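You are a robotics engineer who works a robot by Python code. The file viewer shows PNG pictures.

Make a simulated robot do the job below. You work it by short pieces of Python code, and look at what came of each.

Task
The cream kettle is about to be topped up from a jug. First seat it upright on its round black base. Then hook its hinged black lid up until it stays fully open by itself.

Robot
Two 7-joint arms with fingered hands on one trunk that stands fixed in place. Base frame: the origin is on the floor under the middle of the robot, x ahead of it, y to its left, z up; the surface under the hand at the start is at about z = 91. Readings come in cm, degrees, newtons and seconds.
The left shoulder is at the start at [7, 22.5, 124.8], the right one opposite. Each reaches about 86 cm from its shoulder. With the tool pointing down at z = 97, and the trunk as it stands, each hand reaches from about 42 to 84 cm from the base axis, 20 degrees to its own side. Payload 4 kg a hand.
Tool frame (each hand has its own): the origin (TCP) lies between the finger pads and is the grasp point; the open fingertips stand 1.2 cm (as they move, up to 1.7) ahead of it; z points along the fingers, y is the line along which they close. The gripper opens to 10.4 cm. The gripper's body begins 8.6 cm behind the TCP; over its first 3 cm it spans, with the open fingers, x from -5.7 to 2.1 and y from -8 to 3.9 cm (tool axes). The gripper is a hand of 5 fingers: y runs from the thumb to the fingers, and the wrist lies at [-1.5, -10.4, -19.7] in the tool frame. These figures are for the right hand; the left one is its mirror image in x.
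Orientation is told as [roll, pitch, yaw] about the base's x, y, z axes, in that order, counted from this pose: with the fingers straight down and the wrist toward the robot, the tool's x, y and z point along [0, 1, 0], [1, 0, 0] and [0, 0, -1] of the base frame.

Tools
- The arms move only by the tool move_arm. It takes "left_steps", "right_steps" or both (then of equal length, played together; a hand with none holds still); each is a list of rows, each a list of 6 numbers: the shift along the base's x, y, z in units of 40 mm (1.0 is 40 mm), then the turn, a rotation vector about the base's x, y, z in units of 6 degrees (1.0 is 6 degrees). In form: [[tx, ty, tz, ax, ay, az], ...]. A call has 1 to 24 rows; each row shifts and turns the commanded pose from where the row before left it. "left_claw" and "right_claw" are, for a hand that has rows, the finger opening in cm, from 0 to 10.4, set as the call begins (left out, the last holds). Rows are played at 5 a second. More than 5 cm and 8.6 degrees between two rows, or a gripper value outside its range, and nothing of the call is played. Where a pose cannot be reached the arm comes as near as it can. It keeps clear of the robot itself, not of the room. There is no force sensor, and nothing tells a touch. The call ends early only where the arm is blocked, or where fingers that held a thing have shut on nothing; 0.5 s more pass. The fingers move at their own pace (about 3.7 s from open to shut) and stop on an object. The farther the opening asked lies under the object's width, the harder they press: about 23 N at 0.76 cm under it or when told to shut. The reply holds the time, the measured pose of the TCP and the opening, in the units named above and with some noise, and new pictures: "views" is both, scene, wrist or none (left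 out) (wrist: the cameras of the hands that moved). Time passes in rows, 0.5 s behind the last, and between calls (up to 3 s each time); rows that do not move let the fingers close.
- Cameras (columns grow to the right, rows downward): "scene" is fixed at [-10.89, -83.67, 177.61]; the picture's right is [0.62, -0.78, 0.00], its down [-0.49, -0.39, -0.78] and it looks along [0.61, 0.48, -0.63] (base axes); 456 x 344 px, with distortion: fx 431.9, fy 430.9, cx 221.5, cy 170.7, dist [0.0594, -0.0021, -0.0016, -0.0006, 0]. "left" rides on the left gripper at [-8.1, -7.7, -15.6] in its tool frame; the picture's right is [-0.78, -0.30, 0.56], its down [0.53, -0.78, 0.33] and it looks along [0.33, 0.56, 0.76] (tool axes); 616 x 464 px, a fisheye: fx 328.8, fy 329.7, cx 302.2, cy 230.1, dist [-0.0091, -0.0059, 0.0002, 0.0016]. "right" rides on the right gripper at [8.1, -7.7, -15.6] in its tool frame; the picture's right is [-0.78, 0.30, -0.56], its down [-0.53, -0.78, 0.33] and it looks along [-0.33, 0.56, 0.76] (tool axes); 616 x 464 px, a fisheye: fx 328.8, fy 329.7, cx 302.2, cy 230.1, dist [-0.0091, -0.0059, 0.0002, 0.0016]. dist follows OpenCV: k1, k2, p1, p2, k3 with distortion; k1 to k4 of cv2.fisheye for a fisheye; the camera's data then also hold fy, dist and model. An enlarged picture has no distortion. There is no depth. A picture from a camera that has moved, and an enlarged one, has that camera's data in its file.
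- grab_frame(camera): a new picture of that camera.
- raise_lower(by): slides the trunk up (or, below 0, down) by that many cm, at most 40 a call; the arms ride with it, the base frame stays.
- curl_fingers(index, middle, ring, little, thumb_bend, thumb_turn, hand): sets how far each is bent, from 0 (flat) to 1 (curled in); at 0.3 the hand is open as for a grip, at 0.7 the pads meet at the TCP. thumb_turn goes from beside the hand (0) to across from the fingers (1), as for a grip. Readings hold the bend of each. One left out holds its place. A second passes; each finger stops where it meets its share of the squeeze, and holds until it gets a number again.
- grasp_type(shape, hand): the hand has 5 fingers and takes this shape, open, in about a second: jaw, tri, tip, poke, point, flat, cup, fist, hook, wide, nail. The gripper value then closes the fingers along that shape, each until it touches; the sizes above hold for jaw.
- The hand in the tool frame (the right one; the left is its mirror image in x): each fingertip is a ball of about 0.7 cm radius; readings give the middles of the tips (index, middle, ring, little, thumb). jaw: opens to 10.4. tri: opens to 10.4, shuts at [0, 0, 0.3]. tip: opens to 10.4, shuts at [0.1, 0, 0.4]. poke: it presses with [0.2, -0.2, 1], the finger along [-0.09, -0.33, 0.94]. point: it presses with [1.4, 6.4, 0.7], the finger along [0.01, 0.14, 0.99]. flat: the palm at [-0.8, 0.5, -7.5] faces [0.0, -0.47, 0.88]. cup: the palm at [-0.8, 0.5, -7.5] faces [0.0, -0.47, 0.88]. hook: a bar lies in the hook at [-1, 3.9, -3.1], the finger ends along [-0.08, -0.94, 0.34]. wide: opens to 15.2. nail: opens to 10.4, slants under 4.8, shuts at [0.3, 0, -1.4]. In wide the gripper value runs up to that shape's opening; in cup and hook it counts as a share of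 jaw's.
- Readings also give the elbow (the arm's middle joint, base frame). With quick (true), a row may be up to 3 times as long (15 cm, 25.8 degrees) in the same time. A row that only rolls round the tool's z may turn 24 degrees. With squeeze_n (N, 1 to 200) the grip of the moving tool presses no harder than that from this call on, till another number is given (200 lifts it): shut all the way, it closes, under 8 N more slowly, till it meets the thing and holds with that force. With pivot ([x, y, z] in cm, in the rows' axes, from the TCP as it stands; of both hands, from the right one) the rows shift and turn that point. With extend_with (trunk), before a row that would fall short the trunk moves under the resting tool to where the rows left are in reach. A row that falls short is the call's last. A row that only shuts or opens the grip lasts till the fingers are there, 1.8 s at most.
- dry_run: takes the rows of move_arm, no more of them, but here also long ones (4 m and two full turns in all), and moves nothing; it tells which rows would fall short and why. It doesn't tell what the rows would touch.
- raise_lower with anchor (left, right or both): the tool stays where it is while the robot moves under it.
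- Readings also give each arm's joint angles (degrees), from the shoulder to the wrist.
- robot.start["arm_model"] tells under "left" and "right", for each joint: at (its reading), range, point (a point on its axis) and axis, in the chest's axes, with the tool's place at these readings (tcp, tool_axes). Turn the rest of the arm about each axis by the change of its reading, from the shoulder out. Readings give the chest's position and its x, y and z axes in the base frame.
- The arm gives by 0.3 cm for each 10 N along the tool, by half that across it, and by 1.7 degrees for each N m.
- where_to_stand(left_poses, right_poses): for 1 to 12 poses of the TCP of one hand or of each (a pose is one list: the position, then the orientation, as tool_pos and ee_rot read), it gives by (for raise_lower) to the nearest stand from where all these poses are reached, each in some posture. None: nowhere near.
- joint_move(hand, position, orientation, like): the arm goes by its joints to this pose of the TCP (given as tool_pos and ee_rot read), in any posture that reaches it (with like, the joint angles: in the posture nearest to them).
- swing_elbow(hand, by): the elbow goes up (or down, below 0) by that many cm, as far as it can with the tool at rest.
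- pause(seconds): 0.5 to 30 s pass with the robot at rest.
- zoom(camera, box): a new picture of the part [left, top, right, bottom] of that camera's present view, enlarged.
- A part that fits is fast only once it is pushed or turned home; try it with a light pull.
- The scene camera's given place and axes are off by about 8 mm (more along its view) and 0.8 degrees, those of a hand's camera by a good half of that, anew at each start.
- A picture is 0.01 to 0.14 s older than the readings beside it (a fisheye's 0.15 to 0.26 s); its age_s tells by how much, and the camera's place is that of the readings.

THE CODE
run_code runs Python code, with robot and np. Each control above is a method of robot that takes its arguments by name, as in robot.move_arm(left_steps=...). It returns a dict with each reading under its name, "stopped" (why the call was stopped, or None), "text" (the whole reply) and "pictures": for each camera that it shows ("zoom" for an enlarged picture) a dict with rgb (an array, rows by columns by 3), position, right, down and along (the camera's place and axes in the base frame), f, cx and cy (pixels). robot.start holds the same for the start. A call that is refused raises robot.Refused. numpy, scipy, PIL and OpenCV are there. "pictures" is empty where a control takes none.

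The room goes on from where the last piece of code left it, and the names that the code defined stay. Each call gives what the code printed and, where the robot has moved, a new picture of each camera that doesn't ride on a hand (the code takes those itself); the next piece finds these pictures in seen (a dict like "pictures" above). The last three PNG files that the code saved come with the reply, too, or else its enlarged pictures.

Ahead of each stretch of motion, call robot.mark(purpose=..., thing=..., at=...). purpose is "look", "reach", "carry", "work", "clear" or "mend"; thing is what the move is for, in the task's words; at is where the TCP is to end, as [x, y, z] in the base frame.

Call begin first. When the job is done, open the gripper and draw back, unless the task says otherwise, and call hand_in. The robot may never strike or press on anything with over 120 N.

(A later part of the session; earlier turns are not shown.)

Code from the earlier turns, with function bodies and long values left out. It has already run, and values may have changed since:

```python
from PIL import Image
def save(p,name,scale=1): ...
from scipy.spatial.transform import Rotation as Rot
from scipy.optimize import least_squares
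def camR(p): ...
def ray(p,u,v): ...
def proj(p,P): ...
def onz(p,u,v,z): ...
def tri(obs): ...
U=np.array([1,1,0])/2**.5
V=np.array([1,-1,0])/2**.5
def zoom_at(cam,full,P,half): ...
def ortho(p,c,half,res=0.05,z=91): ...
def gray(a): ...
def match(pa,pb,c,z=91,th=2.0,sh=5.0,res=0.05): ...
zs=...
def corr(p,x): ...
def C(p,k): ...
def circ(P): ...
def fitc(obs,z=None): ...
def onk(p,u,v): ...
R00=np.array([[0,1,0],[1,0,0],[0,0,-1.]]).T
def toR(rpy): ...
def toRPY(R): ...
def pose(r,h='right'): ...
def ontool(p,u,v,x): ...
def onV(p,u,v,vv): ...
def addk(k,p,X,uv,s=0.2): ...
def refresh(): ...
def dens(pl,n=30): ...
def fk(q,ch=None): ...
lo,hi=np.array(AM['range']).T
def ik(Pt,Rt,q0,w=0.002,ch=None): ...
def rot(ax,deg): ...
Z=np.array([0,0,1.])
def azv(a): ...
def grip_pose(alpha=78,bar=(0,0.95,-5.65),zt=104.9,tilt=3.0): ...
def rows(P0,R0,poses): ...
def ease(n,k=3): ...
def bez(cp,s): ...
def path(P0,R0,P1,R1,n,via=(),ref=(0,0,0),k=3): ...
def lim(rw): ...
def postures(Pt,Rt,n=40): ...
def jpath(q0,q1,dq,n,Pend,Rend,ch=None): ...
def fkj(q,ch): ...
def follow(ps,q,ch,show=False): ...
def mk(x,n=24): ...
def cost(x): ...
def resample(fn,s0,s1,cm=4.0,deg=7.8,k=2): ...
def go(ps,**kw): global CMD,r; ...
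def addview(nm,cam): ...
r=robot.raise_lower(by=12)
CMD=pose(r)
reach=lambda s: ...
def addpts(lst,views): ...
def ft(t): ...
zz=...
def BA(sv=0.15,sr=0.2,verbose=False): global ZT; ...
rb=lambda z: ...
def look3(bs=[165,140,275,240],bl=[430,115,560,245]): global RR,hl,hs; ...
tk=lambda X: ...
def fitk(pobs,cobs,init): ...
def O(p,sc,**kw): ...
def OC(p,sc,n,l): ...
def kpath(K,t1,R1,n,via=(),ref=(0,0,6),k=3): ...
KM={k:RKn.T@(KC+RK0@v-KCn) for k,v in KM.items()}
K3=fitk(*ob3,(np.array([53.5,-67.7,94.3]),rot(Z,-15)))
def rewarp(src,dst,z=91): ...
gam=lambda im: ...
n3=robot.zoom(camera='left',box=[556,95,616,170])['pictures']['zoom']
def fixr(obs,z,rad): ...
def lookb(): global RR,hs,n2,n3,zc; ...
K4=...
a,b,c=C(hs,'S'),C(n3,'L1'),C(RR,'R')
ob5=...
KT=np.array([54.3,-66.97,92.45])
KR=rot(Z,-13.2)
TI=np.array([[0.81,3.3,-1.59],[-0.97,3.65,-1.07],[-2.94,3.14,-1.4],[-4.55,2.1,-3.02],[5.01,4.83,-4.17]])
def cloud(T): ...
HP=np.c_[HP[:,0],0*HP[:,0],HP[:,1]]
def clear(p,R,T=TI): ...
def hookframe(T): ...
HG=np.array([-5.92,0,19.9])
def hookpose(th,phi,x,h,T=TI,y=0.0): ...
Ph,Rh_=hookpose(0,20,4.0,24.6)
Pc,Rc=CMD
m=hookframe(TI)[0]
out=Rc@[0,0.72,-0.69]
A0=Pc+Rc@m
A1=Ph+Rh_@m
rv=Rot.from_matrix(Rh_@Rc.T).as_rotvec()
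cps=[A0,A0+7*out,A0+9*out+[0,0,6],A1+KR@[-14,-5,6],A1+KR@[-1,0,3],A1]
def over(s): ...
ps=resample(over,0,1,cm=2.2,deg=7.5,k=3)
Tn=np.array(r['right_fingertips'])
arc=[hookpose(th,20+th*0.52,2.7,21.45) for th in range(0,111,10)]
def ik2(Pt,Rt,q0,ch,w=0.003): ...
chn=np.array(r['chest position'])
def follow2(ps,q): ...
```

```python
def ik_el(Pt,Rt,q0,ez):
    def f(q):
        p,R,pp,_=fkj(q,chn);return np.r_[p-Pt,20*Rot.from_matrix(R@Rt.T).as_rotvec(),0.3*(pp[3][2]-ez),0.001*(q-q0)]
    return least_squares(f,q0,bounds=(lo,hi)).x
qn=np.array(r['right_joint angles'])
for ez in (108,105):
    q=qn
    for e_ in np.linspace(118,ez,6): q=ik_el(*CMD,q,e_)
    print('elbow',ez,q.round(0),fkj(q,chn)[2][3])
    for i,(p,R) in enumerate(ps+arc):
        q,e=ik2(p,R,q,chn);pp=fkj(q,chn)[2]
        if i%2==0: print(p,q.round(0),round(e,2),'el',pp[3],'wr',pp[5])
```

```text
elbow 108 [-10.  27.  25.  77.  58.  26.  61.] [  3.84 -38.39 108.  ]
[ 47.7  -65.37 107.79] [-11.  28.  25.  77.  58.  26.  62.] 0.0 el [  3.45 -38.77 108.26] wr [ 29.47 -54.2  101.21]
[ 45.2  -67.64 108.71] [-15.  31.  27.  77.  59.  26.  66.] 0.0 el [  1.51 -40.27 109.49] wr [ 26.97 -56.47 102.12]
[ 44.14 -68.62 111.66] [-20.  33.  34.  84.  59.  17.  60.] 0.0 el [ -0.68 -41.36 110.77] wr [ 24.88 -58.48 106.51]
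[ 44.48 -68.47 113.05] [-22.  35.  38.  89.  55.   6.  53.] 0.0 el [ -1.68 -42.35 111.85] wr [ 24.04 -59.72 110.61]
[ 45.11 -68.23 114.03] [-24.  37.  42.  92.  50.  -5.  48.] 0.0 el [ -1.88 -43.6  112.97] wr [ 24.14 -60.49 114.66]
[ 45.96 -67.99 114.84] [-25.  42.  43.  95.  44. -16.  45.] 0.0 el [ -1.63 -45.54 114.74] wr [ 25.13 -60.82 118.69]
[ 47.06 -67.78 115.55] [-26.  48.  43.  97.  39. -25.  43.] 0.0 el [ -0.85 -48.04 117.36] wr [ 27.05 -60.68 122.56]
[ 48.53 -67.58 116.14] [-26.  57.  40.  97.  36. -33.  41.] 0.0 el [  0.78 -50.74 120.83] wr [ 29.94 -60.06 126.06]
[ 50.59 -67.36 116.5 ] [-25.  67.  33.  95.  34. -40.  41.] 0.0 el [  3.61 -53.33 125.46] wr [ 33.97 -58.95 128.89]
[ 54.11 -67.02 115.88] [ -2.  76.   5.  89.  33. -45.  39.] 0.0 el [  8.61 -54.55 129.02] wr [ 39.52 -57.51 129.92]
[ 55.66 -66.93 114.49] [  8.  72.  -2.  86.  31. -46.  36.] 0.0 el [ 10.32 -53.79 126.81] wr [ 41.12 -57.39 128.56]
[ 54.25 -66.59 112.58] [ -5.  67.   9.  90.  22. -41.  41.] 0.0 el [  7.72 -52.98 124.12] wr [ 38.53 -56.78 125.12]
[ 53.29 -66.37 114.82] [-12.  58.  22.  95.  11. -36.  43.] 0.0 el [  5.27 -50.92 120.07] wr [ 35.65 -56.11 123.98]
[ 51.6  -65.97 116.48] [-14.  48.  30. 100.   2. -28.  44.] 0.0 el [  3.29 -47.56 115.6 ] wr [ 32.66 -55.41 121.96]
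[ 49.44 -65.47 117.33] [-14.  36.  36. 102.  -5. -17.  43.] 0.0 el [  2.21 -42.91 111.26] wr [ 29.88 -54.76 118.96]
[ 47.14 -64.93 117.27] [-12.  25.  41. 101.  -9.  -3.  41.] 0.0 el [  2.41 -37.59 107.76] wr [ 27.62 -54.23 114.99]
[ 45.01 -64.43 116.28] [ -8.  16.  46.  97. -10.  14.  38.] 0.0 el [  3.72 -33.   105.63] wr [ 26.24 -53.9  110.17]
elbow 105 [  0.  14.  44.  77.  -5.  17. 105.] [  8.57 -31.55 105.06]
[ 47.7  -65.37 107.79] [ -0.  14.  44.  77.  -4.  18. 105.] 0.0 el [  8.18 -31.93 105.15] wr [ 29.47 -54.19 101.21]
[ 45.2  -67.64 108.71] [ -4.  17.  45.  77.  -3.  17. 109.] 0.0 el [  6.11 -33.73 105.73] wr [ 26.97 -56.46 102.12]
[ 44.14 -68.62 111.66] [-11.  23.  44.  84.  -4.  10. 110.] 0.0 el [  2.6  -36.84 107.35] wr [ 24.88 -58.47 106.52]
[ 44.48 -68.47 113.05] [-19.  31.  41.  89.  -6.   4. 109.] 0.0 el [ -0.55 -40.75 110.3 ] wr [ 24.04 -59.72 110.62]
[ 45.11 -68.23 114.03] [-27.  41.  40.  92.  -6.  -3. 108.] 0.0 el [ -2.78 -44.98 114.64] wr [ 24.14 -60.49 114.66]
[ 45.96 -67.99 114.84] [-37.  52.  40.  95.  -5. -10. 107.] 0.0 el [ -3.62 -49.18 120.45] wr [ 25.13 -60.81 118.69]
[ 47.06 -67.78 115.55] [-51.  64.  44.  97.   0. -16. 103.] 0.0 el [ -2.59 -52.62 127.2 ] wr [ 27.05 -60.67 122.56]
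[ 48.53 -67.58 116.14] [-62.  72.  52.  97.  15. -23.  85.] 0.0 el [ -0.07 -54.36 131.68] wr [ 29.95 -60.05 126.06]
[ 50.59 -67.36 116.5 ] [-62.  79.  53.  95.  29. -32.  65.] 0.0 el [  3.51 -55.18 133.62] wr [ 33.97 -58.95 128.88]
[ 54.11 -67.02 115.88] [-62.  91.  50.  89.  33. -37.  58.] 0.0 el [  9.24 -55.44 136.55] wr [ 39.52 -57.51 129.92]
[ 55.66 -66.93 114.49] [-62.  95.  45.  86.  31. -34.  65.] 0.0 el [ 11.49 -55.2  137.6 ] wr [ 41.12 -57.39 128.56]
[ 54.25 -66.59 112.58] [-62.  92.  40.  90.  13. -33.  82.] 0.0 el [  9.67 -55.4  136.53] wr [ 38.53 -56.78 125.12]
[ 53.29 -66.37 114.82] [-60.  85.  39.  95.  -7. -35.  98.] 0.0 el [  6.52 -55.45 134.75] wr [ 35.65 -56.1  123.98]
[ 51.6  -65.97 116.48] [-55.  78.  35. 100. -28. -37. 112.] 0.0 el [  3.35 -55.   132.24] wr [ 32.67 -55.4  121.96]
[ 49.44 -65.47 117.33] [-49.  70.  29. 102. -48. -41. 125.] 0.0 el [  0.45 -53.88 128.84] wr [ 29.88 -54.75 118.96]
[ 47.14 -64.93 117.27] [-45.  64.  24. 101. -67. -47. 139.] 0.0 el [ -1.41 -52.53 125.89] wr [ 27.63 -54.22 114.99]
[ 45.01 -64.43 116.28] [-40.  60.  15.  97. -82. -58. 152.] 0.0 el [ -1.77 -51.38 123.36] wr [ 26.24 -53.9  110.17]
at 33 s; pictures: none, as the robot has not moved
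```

```python
robot.mark(purpose='reach',thing='hinged black lid',at=[float(v) for v in hookpose(0,20,3.7,21.45)[0]])
r=robot.swing_elbow(hand='right',by=-10);print(r['stopped'],r['right_tool_pos'],r['right_ee_rot'],r['right_joint angles'],r['right_elbow'],CMD[0])
d=robot.dry_run(right_steps=rows(*CMD,ps))['text'];print(d)
q=np.array(r['right_joint angles']);mx=0
for p,R in ps+arc:
    q,e=ik2(p,R,q,chn);mx=max(mx,e)
print(mx,q)
if d.startswith('every') and mx<0.1:
    go(ps,right_claw=10.4)
    R4=robot.grab_frame(camera='right')['pictures']['right'];save(R4,'c.png',2)
    s4=robot.zoom(camera='scene',box=[290,165,410,270])['pictures']['zoom'];save(s4,'a.png',3)
```

```text
None [48.22, -64.79, 107.99] [100.5, -8.0, -94.4] [-11.5, 29.9, 22.2, 77.5, 64.8, 28.0, 57.3] [3.22, -39.49, 108.64] [ 48.23 -64.88 107.84]
every row is in reach
right fingertips at the last pose, as now bent (base frame): [[56.4, -65.7, 117.7], [55.8, -67.4, 117.6], [54.4, -68.5, 118.2], [52.8, -69.4, 119.5], [61.0, -63.1, 119.4]]
0.0019926546380008648 [-9.09 16.67 45.23 96.85 -5.85 14.05 34.47]
stopped None t 38.9 rows 21 pos [ 55.67 -66.71 114.63] [-11.6, -22.6, -25.0] err [0.01 0.22 0.14] [ 0.17  0.01 -0.14]
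 q [7.7, 70.8, -0.5, 86.6, 30.8, -47.3, 34.3] el [10.23, -53.63, 126.46] w 3.97 [0.6, 0.53, 0.58, 0.67, 0.34, 0.13] chest [0.01, 0.12, 136.64]
 tips [[0.72, 3.23, -1.76], [-1.05, 3.68, -1.05], [-2.76, 3.06, -1.46], [-4.61, 2.09, -3.07], [4.97, 4.9, -4.21]]
at 39 s; pictures: scene, c.png, a.png
```

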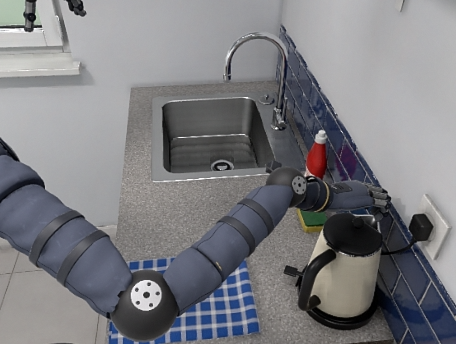

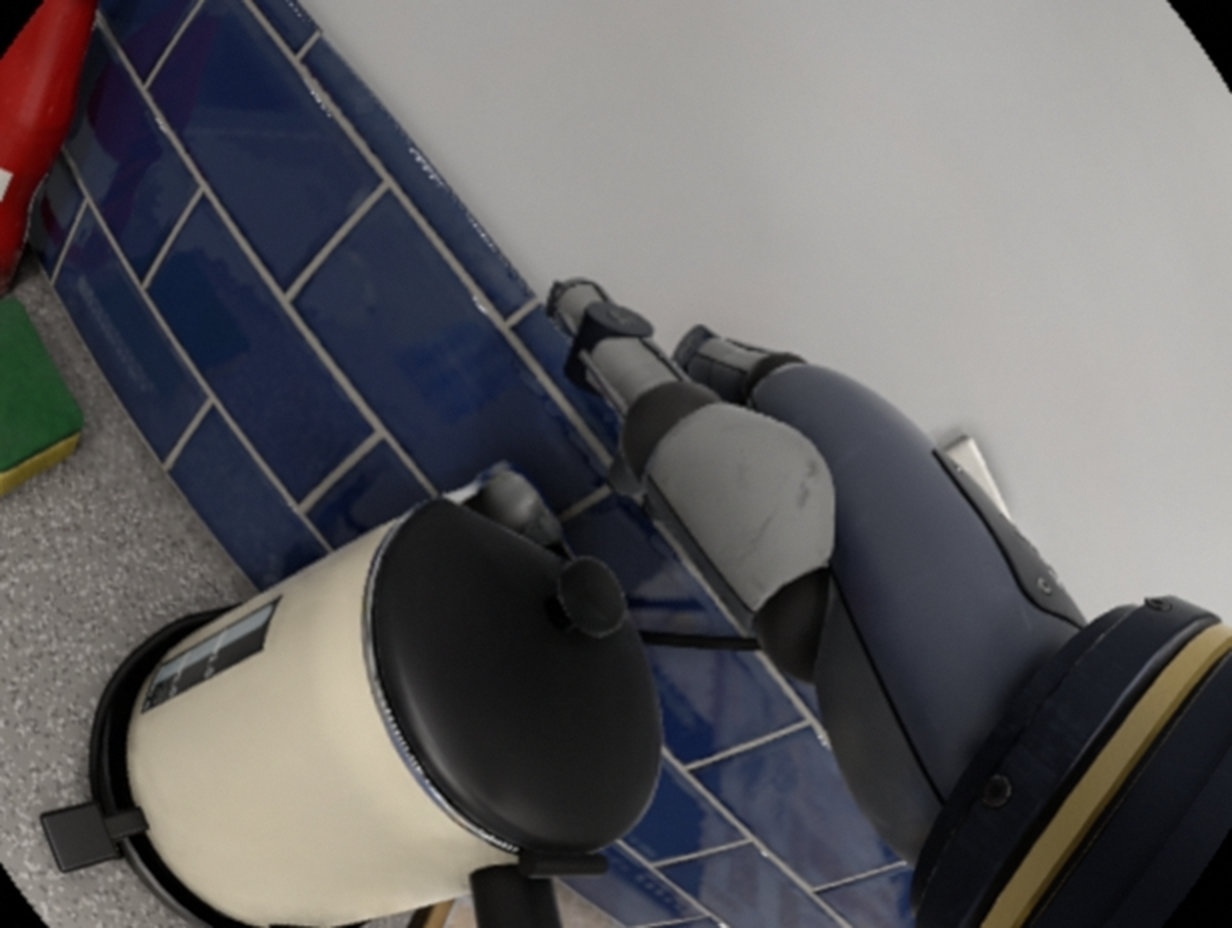

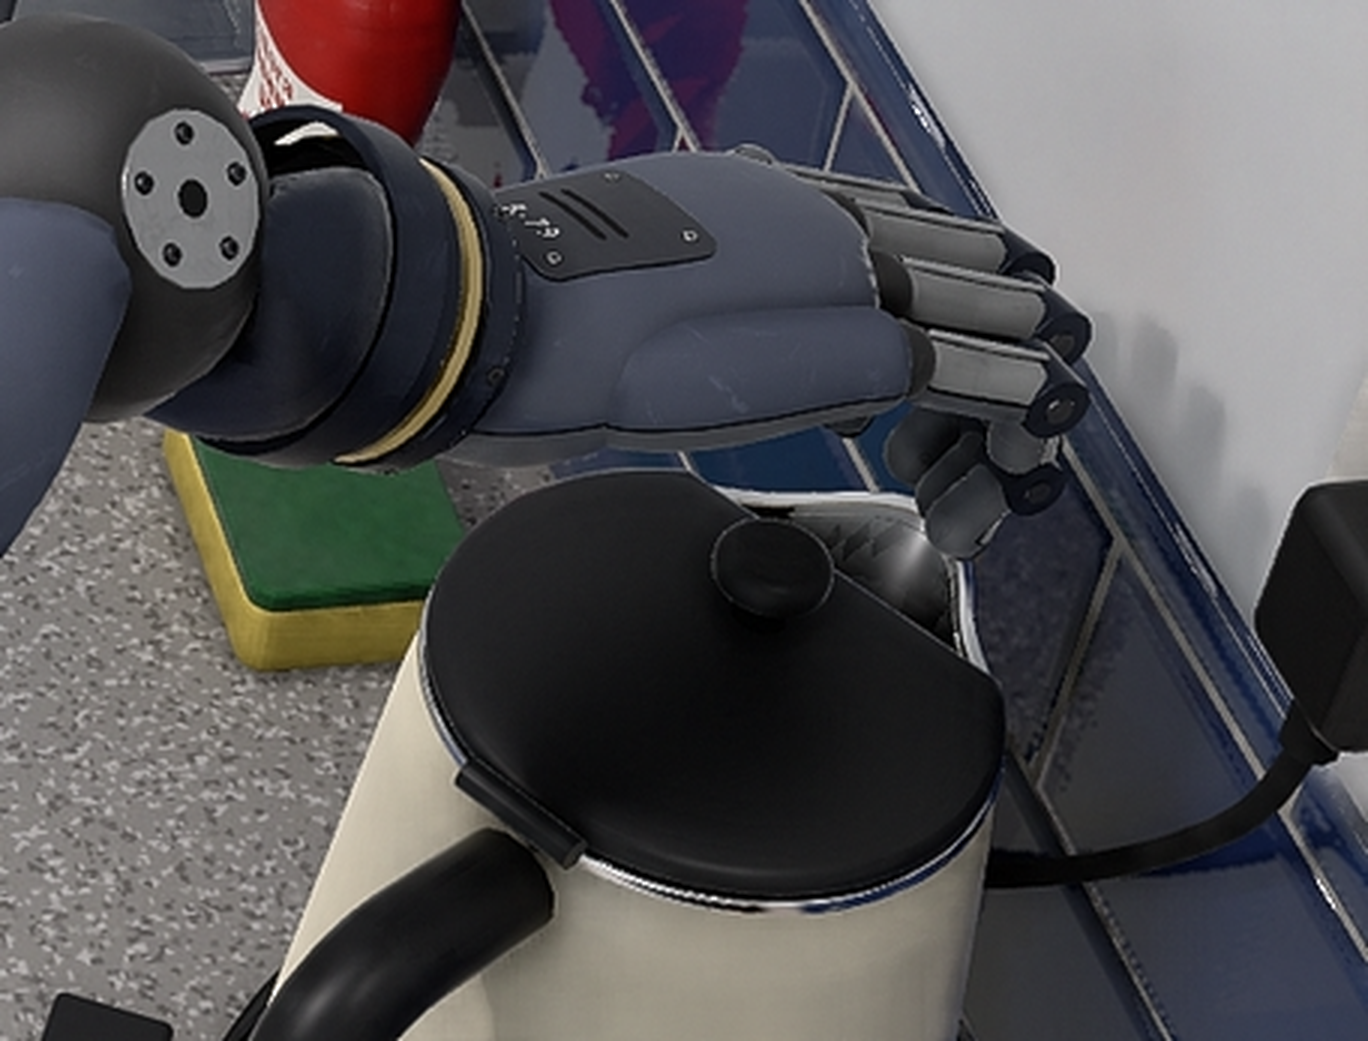

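```python
from PIL import ImageDraw
def overlay(p,k,sc,name,th=0,g=True):
    cp_=C(p,k);im=Image.fromarray(gam(p['rgb']) if g else p['rgb']);im=im.resize((int(im.width*sc),int(im.height*sc)),Image.LANCZOS);dr=ImageDraw.Draw(im)
    pp,R=pose(r)
    for X in pp+np.array(r['right_fingertips'])@R.T:
        v=X-cp_['position'];v/=np.linalg.norm(v);e1=np.cross(v,Z);e1/=np.linalg.norm(e1);e2=np.cross(v,e1);an=np.linspace(0,2*np.pi,24)
        for u_,v_ in proj(cp_,X+0.7*(np.outer(np.cos(an),e1)+np.outer(np.sin(an),e2)))*sc: dr.ellipse([u_-1,v_-1,u_+1,v_+1],fill='lime')
    for n in ('hr','hl','knob','cr','cl','spout'):
        X=KM[n] if n=='spout' else HG+rot([0,1,0],-th)@(KM[n]-HG)
        u_,v_=proj(cp_,KT+KR@X)[0]*sc;dr.ellipse([u_-3,v_-3,u_+3,v_+3],fill='red')
    im.save(name)
z4=robot.zoom(camera='right',box=[170,215,400,450])['pictures']['zoom'];overlay(z4,'R',2,'b.png');overlay(s4,'S',3,'a.png')
z4b=robot.zoom(camera='right',box=[260,215,370,325])['pictures']['zoom'];overlay(z4b,'R',2,'c.png');r4=r
```

```text
at 39 s; pictures: b.png, a.png, c.png
```

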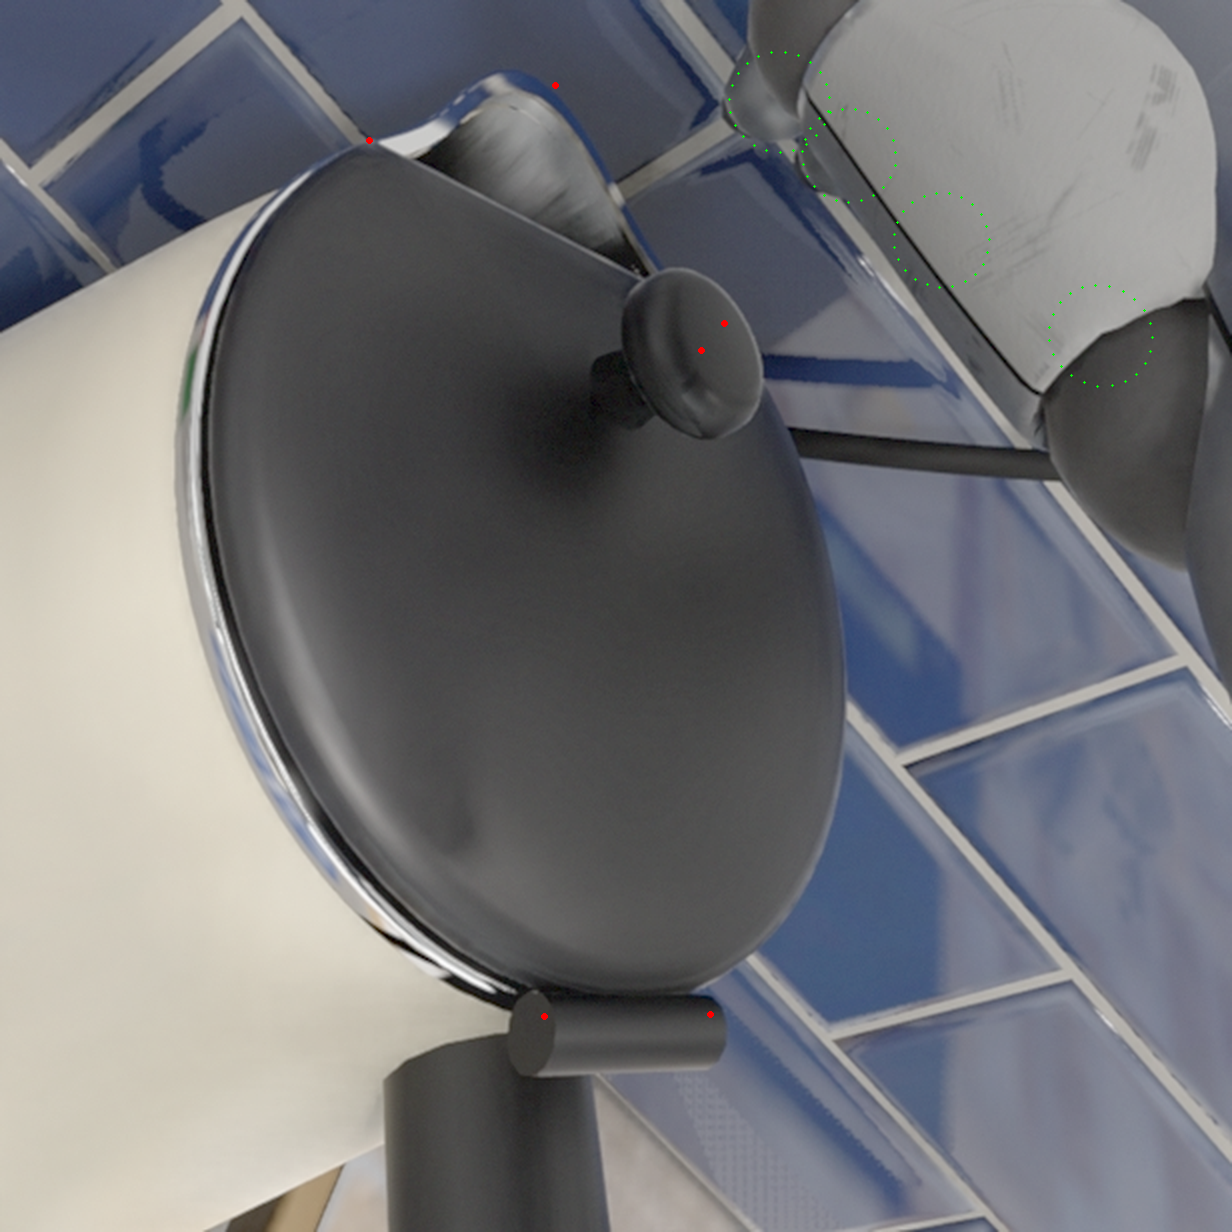

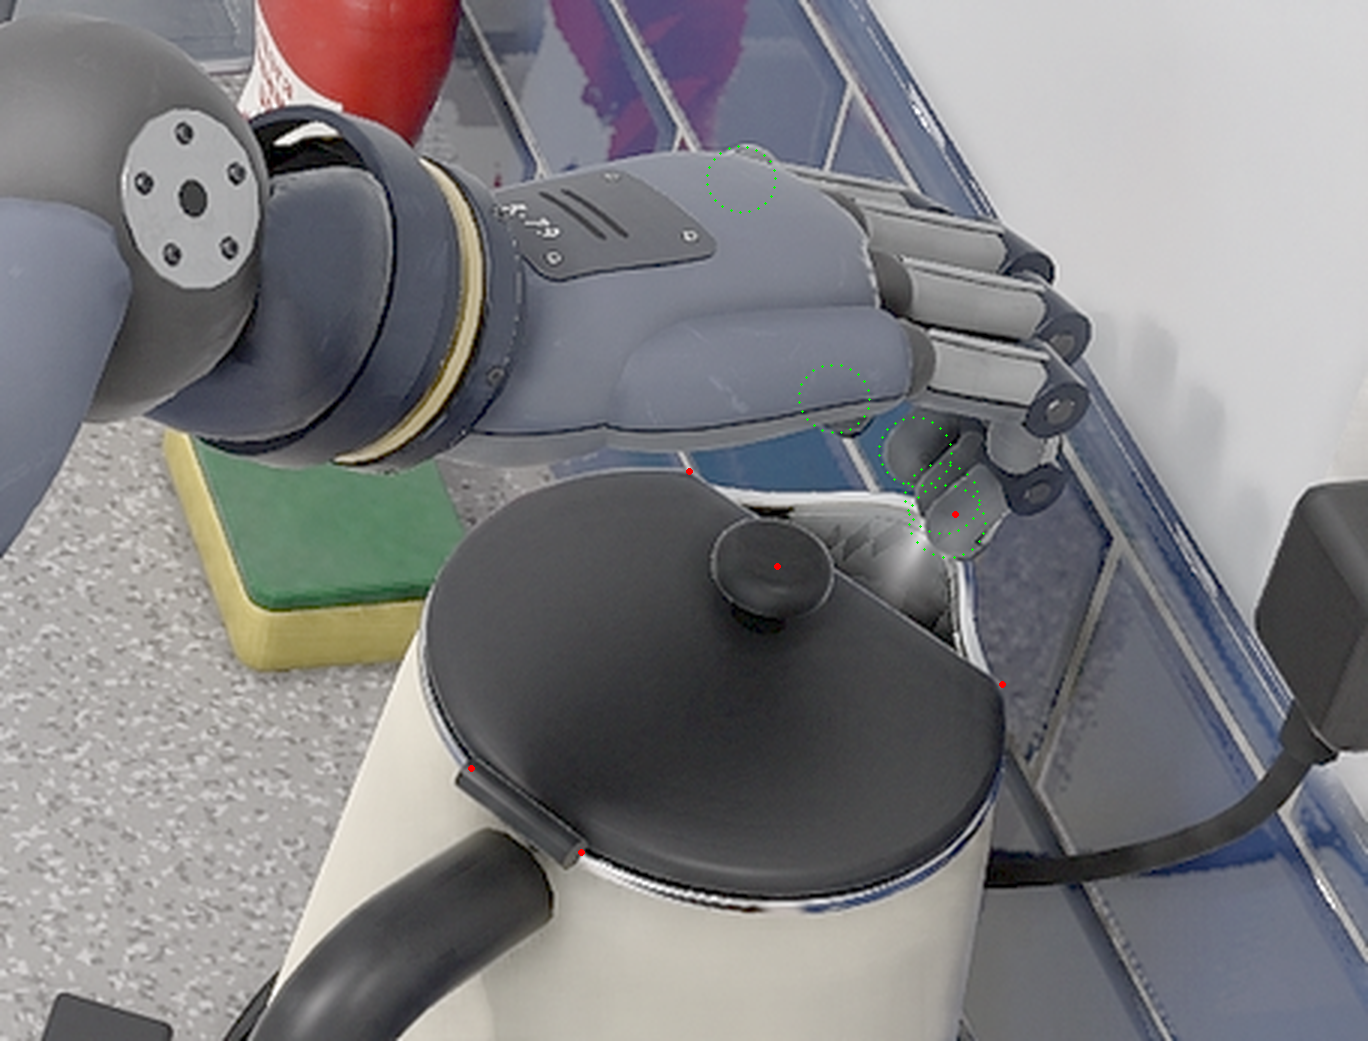

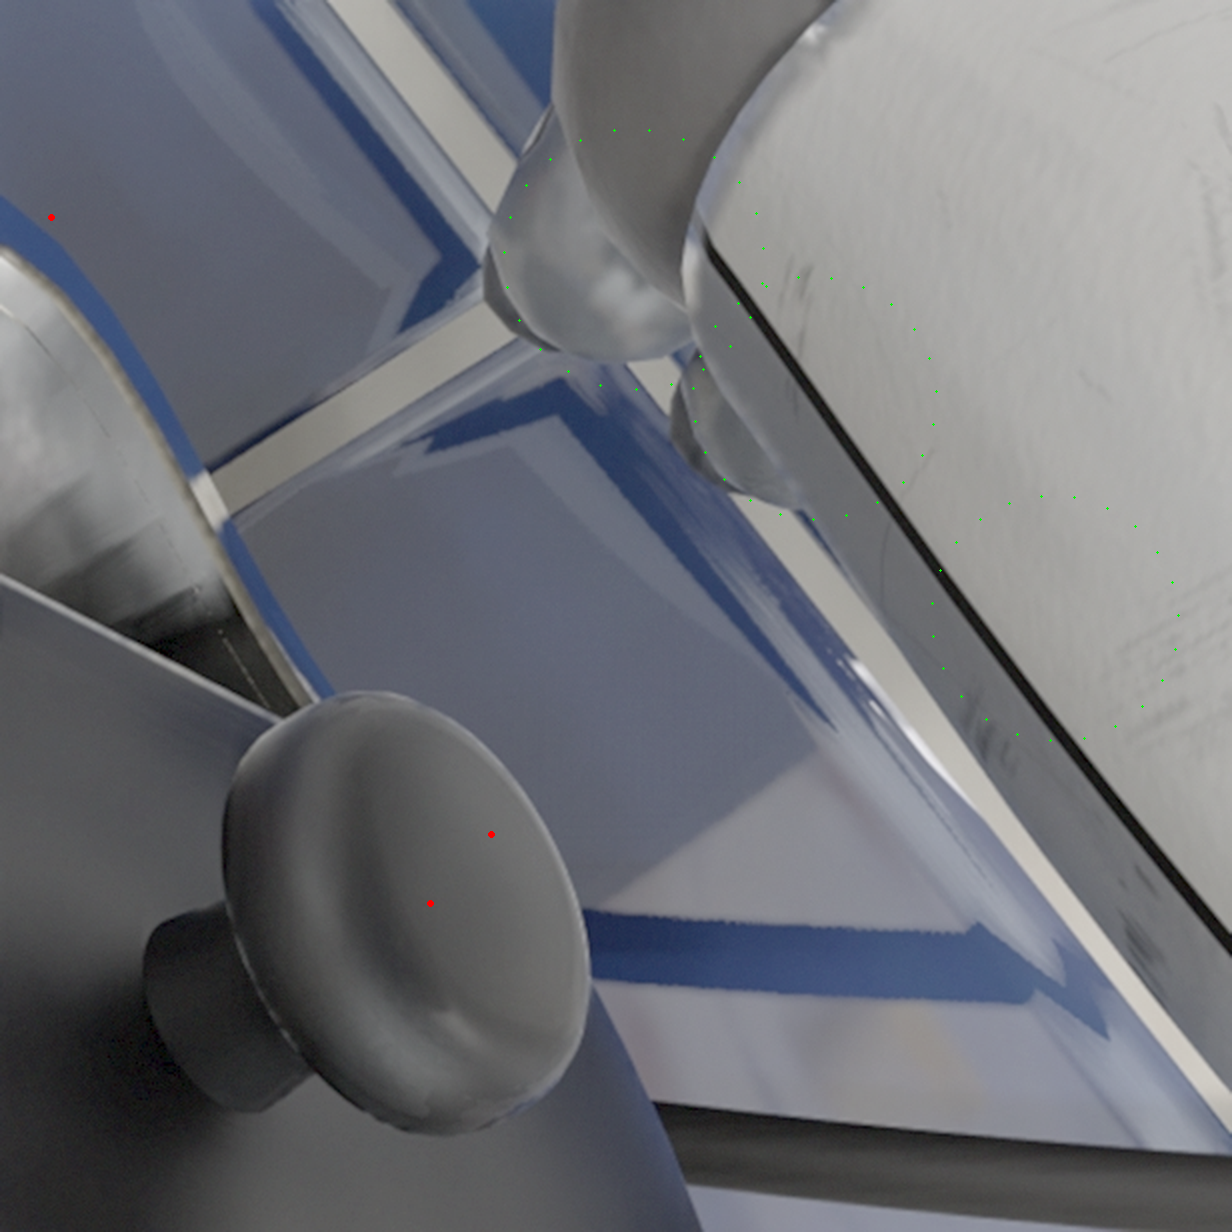

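```python
a,b=C(s4,'S'),C(z4,'R')
kn=tri([(a,772/3,567/3),(b,692/2,353/2)]);h_l=tri([(a,464/3,773/3),(b,531/2,1034/2)]);h_r=tri([(a,576/3,856/3),(b,711/2,1032/2)])
for X,e in (kn,h_l,h_r): print(X,KR.T@(X-KT),e)
hm=(h_l[0]+h_r[0])/2;dv=kn[0]-hm;print(np.degrees(np.arctan2(dv[1],dv[0])),np.degrees(np.arctan2(*(h_l[0]-h_r[0])[[1,0]]))-90)
KR=rot(Z,-12.8);KT=(kn[0]-KR@[1.5,0,22.2]+hm-KR@HG)/2;print(KT,KR.T@(kn[0]-KT),KR.T@(hm-KT))
HG=KR.T@(hm-KT);HG[1]=0;KN=KR.T@(kn[0]-KT)
# foot of the stem
cb=C(z4b,'R')
for h in (20.5,20.6,20.7,20.8,20.9):
    print(h,[round(float(np.linalg.norm((onz(cb,u/2,v/2,KT[2]+h)-kn[0])[:2])),2) for u,v in [(145,960),(150,1020),(185,1078),(235,1110)]])
TI=np.array(r['right_fingertips'])
Pd,Rd=hookpose(0,20,KN[0]+2.0,21.5,TI,KN[1]-0.12);print(clear(Pd,Rd,TI))
go(path(*CMD,Pd,Rd,6,k=2))
def tipsk(th=0):
    p,R=pose(r);W=p+np.array(r['right_fingertips'])@R.T;return ((W-KT)@KR-HG)@rot([0,1,0],-th)+HG
print(tipsk())
def lookl(th=0,box=[240,180,400,340]):
    global zz,zs
    zz=robot.zoom(camera='right',box=box)['pictures']['zoom'];overlay(zz,'R',2,'a.png',th)
    zs=robot.zoom(camera='scene',box=[290,175,410,280])['pictures']['zoom'];overlay(zs,'S',3,'b.png',th)
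lookl()
```

```text
[ 55.78 -67.1  114.57] [ 1.47  0.21 22.12] [0.01 0.01]
[ 48.74 -64.07 112.27] [-6.07  1.56 19.82] [0.01 0.01]
[ 48.1  -66.89 112.34] [-6.06 -1.33 19.89] [0.01 0.01]
-12.437512674171431 -12.905610101264557
[ 54.25 -66.78  92.38] [ 1.56  0.02 22.18] [-5.98 -0.02 19.92]
20.5 [0.46, 0.25, 0.27, 0.53]
20.6 [0.47, 0.37, 0.37, 0.51]
20.7 [0.52, 0.5, 0.49, 0.53]
20.8 [0.61, 0.64, 0.62, 0.58]
20.9 [0.71, 0.78, 0.75, 0.66]
[0.05 7.12 0.34 3.79 3.38]
stopped None t 40.4 rows 6 pos [ 55.28 -66.51 111.31] [-15.5, -24.3, -27.2] err [-0.04  0.17  0.13] [0.25 0.14 0.29]
 q [6.5, 65.1, -1.0, 87.7, 16.8, -49.5, 40.5] el [10.58, -52.63, 123.09] w 3.97 [0.6, 0.53, 0.58, 0.67, 0.34, 0.13] chest [0.03, 0.12, 136.64]
 tips [[0.72, 3.23, -1.76], [-1.05, 3.68, -1.05], [-2.76, 3.06, -1.46], [-4.61, 2.09, -3.07], [4.97, 4.9, -4.21]]
[[ 3.48  1.04 21.62]
 [ 3.49 -0.92 21.62]
 [ 2.22 -2.18 22.14]
 [ 0.22 -3.06 23.6 ]
 [ 5.65  5.39 23.43]]
at 40 s; pictures: scene, a.png, b.png
```

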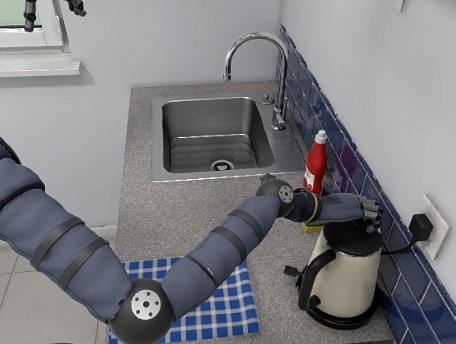

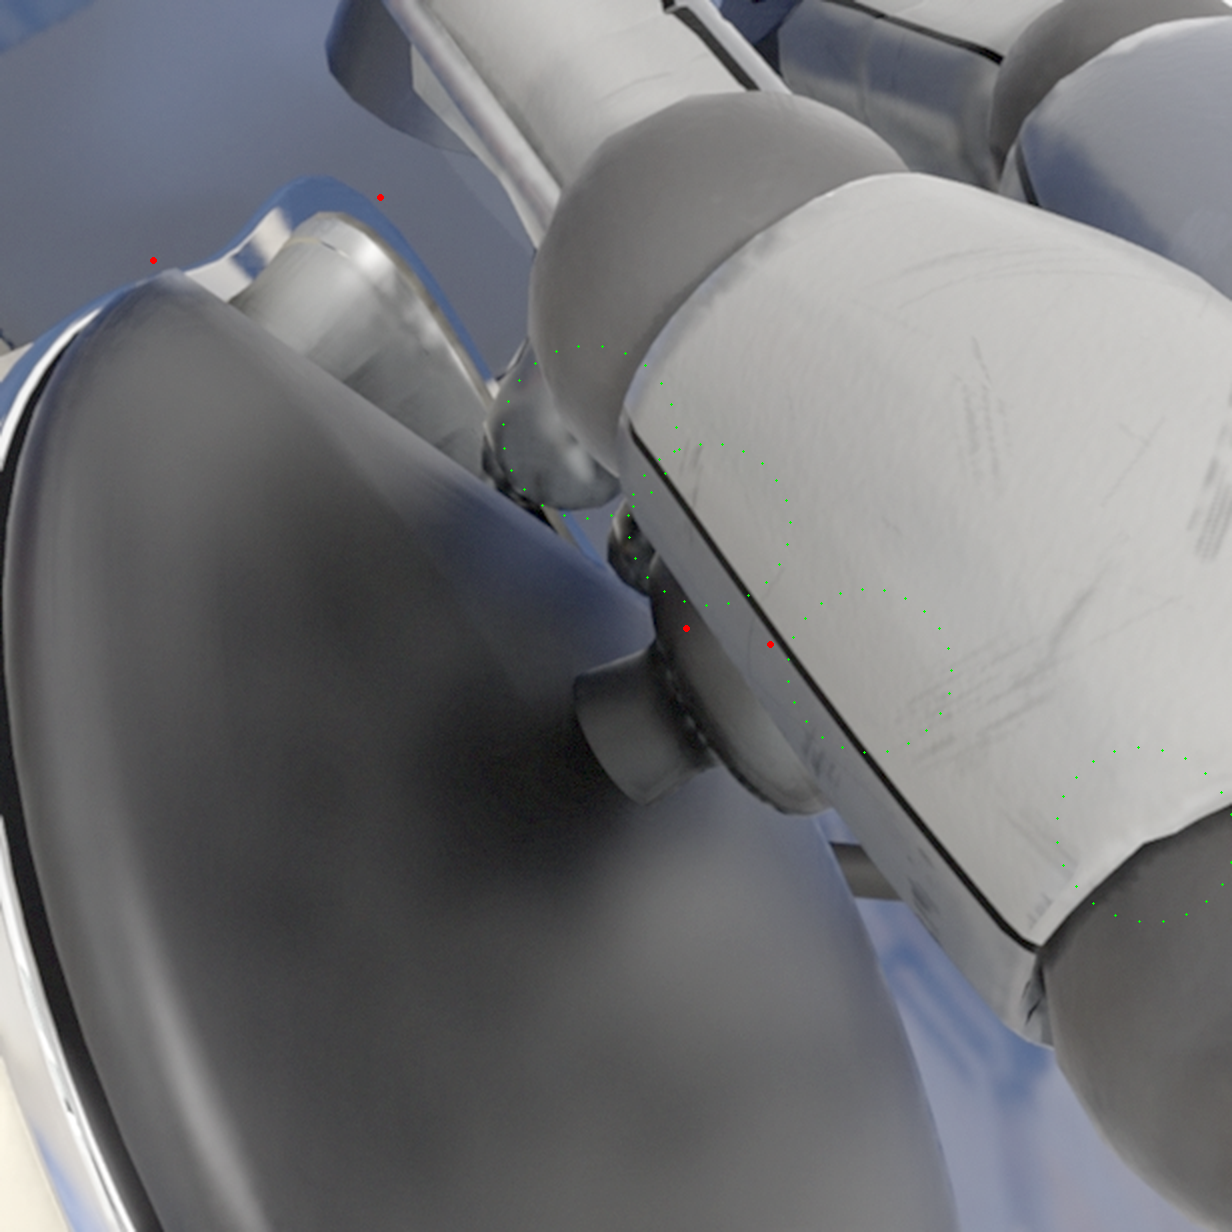

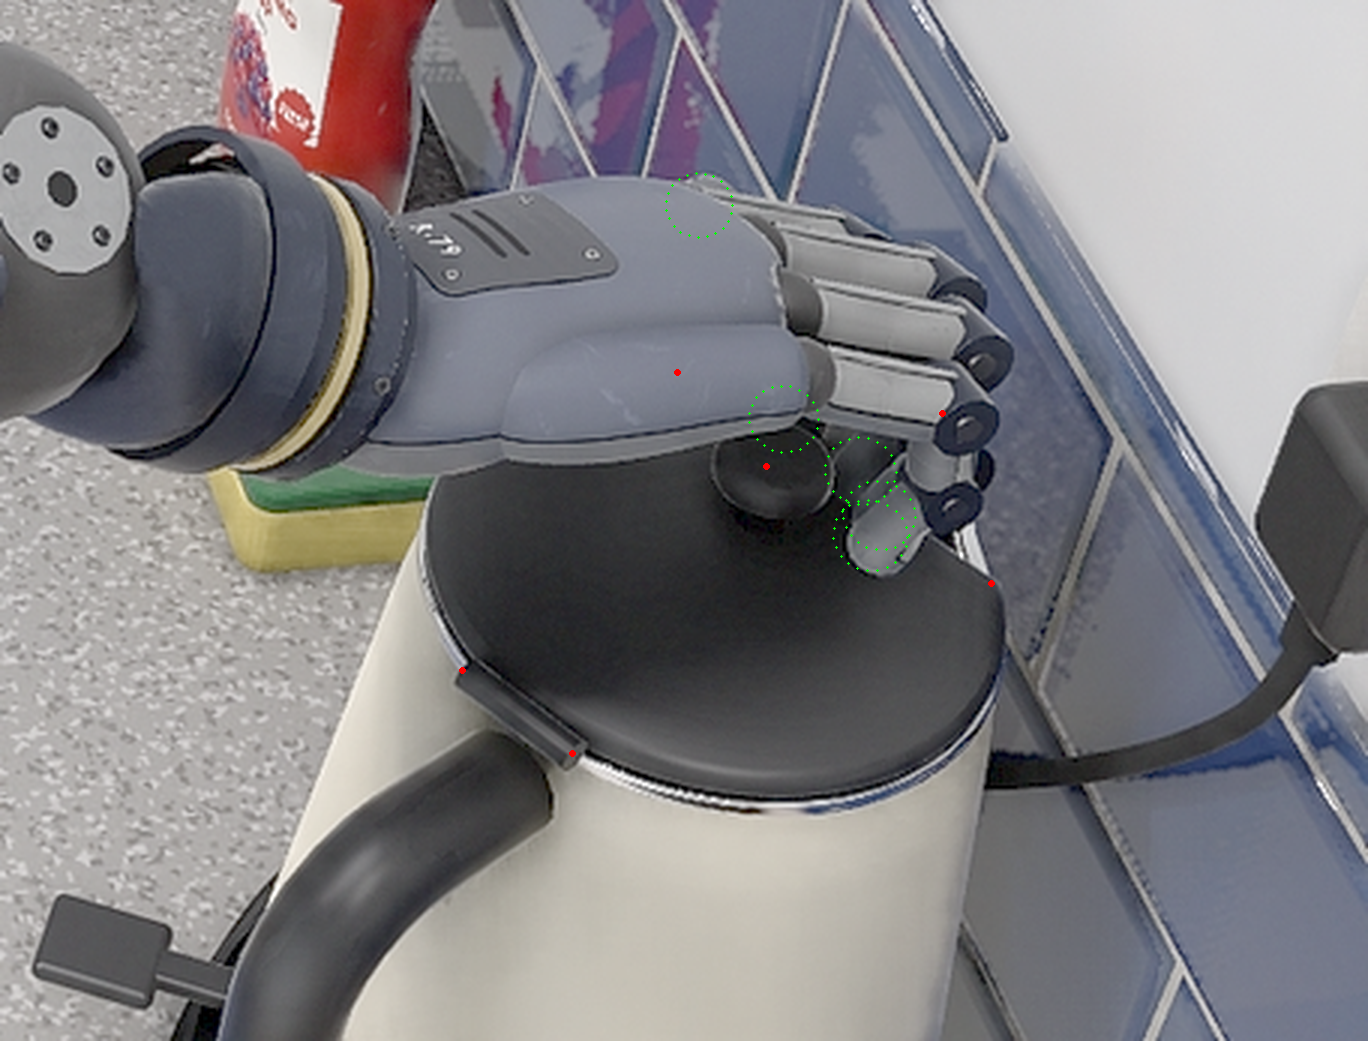

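```python
XH,HH,YH=2.62,21.22,-0.1
phi=lambda th:np.interp(th,[0,25,110],[20,26,80])
robot.mark(purpose='work',thing='hinged black lid',at=[float(v) for v in hookpose(105,phi(105),XH,HH,TI,YH)[0]])
ps=[hookpose(0,20,x_,h_,TI,YH) for x_,h_ in [(3.4,21.28),(3.15,21.2),(2.9,21.2),(2.7,21.2)]]+[hookpose(th,phi(th),XH,HH,TI,YH) for th in (1,3,6,10,14,18,22,25)]
go(ps);print(tipsk(25));lookl(25,[200,180,420,440])
```

```text
stopped None t 43.2 rows 12 pos [ 53.35 -66.24 114.37] [-13.8, -30.1, -28.0] err [-0.03 -0.    0.21] [0.2  0.16 0.29]
 q [-6.3, 65.3, 11.8, 95.4, 12.8, -48.4, 45.8] el [7.53, -52.54, 123.13] w 3.97 [0.6, 0.53, 0.58, 0.67, 0.34, 0.13] chest [0.02, 0.11, 136.64]
 tips [[0.72, 3.23, -1.76], [-1.05, 3.68, -1.05], [-2.76, 3.06, -1.46], [-4.61, 2.09, -3.07], [4.97, 4.9, -4.21]]
[[ 2.69  0.87 21.41]
 [ 2.7  -1.09 21.4 ]
 [ 1.67 -2.35 22.31]
 [ 0.24 -3.23 24.35]
 [ 5.33  5.22 22.41]]
at 43 s; pictures: scene, a.png, b.png
```

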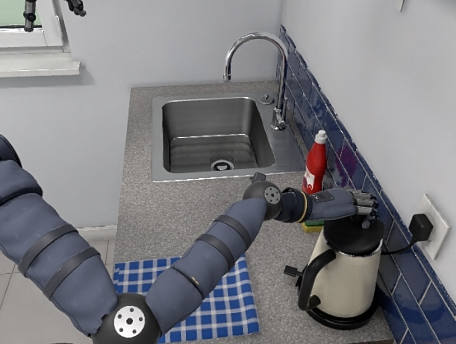

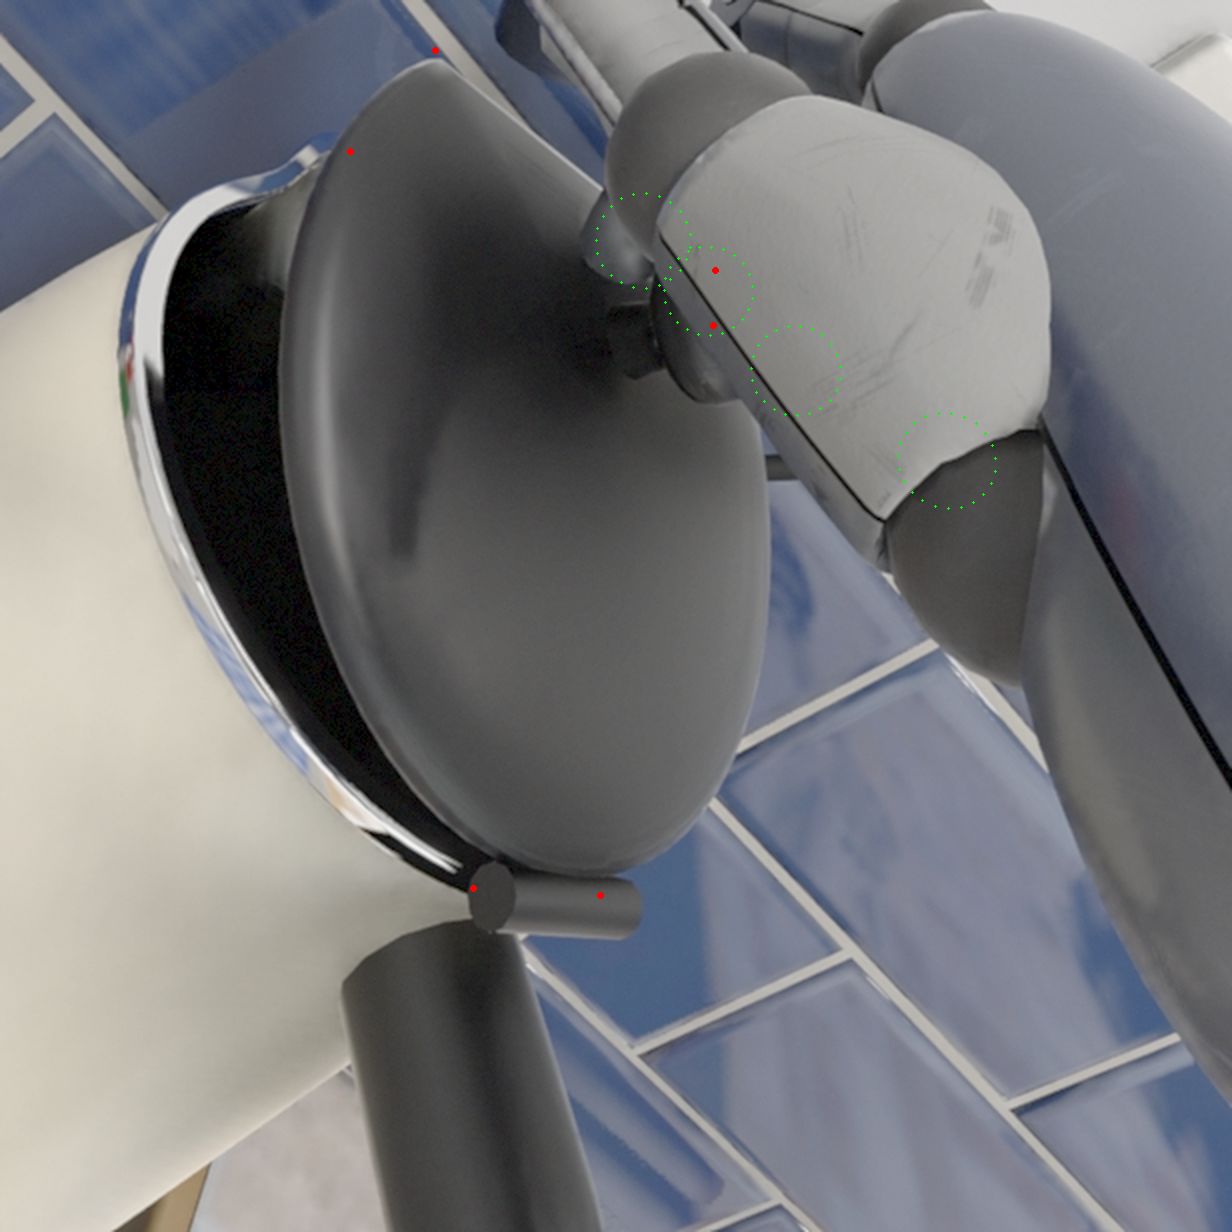

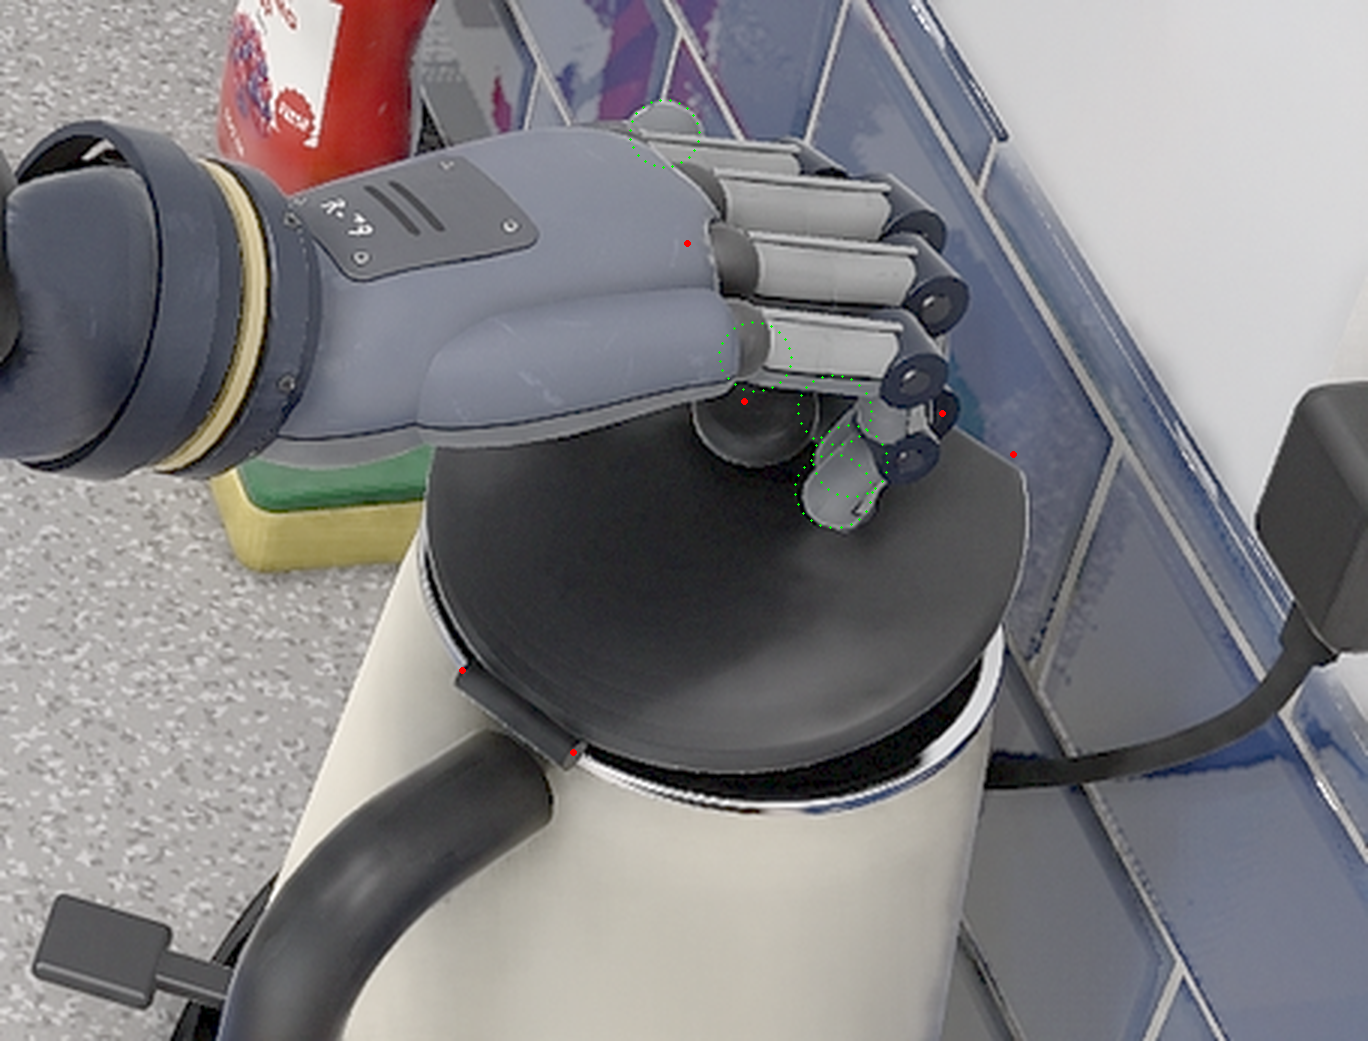

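```python
phi=lambda th:np.interp(th,[0,25,130],[20,26,103])
ths=25+67*ease(15,3)
ps=[hookpose(th,phi(th),np.interp(th,[25,40],[2.62,2.48]),HH,TI,np.interp(th,[25,50],[-0.1,0])) for th in ths]
print([clear(*hookpose(th,phi(th),2.5,HH,TI),TI)[[0,1,3,4]] for th in (60,92,110,125)])
d=robot.dry_run(right_steps=rows(*CMD,ps+[hookpose(th,phi(th),2.5,HH,TI) for th in (100,110,120)]))['text'];print(d)
if d.startswith('every'):
    go(ps);print(tipsk(92));lookl(92,[170,170,440,464])
```

```text
[array([6.23, 8.37, 9.99, 6.93]), array([ 6.81,  7.43, 14.05, 10.58]), array([ 7.12,  6.65, 16.19, 12.69]), array([ 7.36,  5.72, 17.68, 14.18])]
every row is in reach
right fingertips at the last pose, as now bent (base frame): [[43.5, -63.2, 119.2], [43.0, -65.1, 119.2], [41.8, -66.2, 118.0], [39.9, -66.6, 116.4], [43.2, -58.7, 121.7]]
stopped None t 46.6 rows 15 pos [ 47.61 -64.8  117.29] [31.3, -73.8, -66.7] err [-0.11  0.05  0.21] [-0.17  0.07  0.4 ]
 q [1.6, 10.9, 47.9, 97.6, -37.7, 8.7, 55.3] el [9.12, -30.3, 104.36] w 3.97 [0.59, 0.52, 0.58, 0.67, 0.34, 0.13] chest [0.01, 0.13, 136.75]
 tips [[0.72, 3.23, -1.76], [-1.03, 3.77, -1.0], [-2.76, 3.06, -1.46], [-4.61, 2.09, -3.07], [4.97, 4.9, -4.21]]
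[[ 2.69  1.01 21.33]
 [ 2.77 -0.97 21.25]
 [ 1.99 -2.21 22.49]
 [ 1.26 -3.1  24.87]
 [ 5.5   5.36 21.49]]
at 47 s; pictures: scene, a.png, b.png
```

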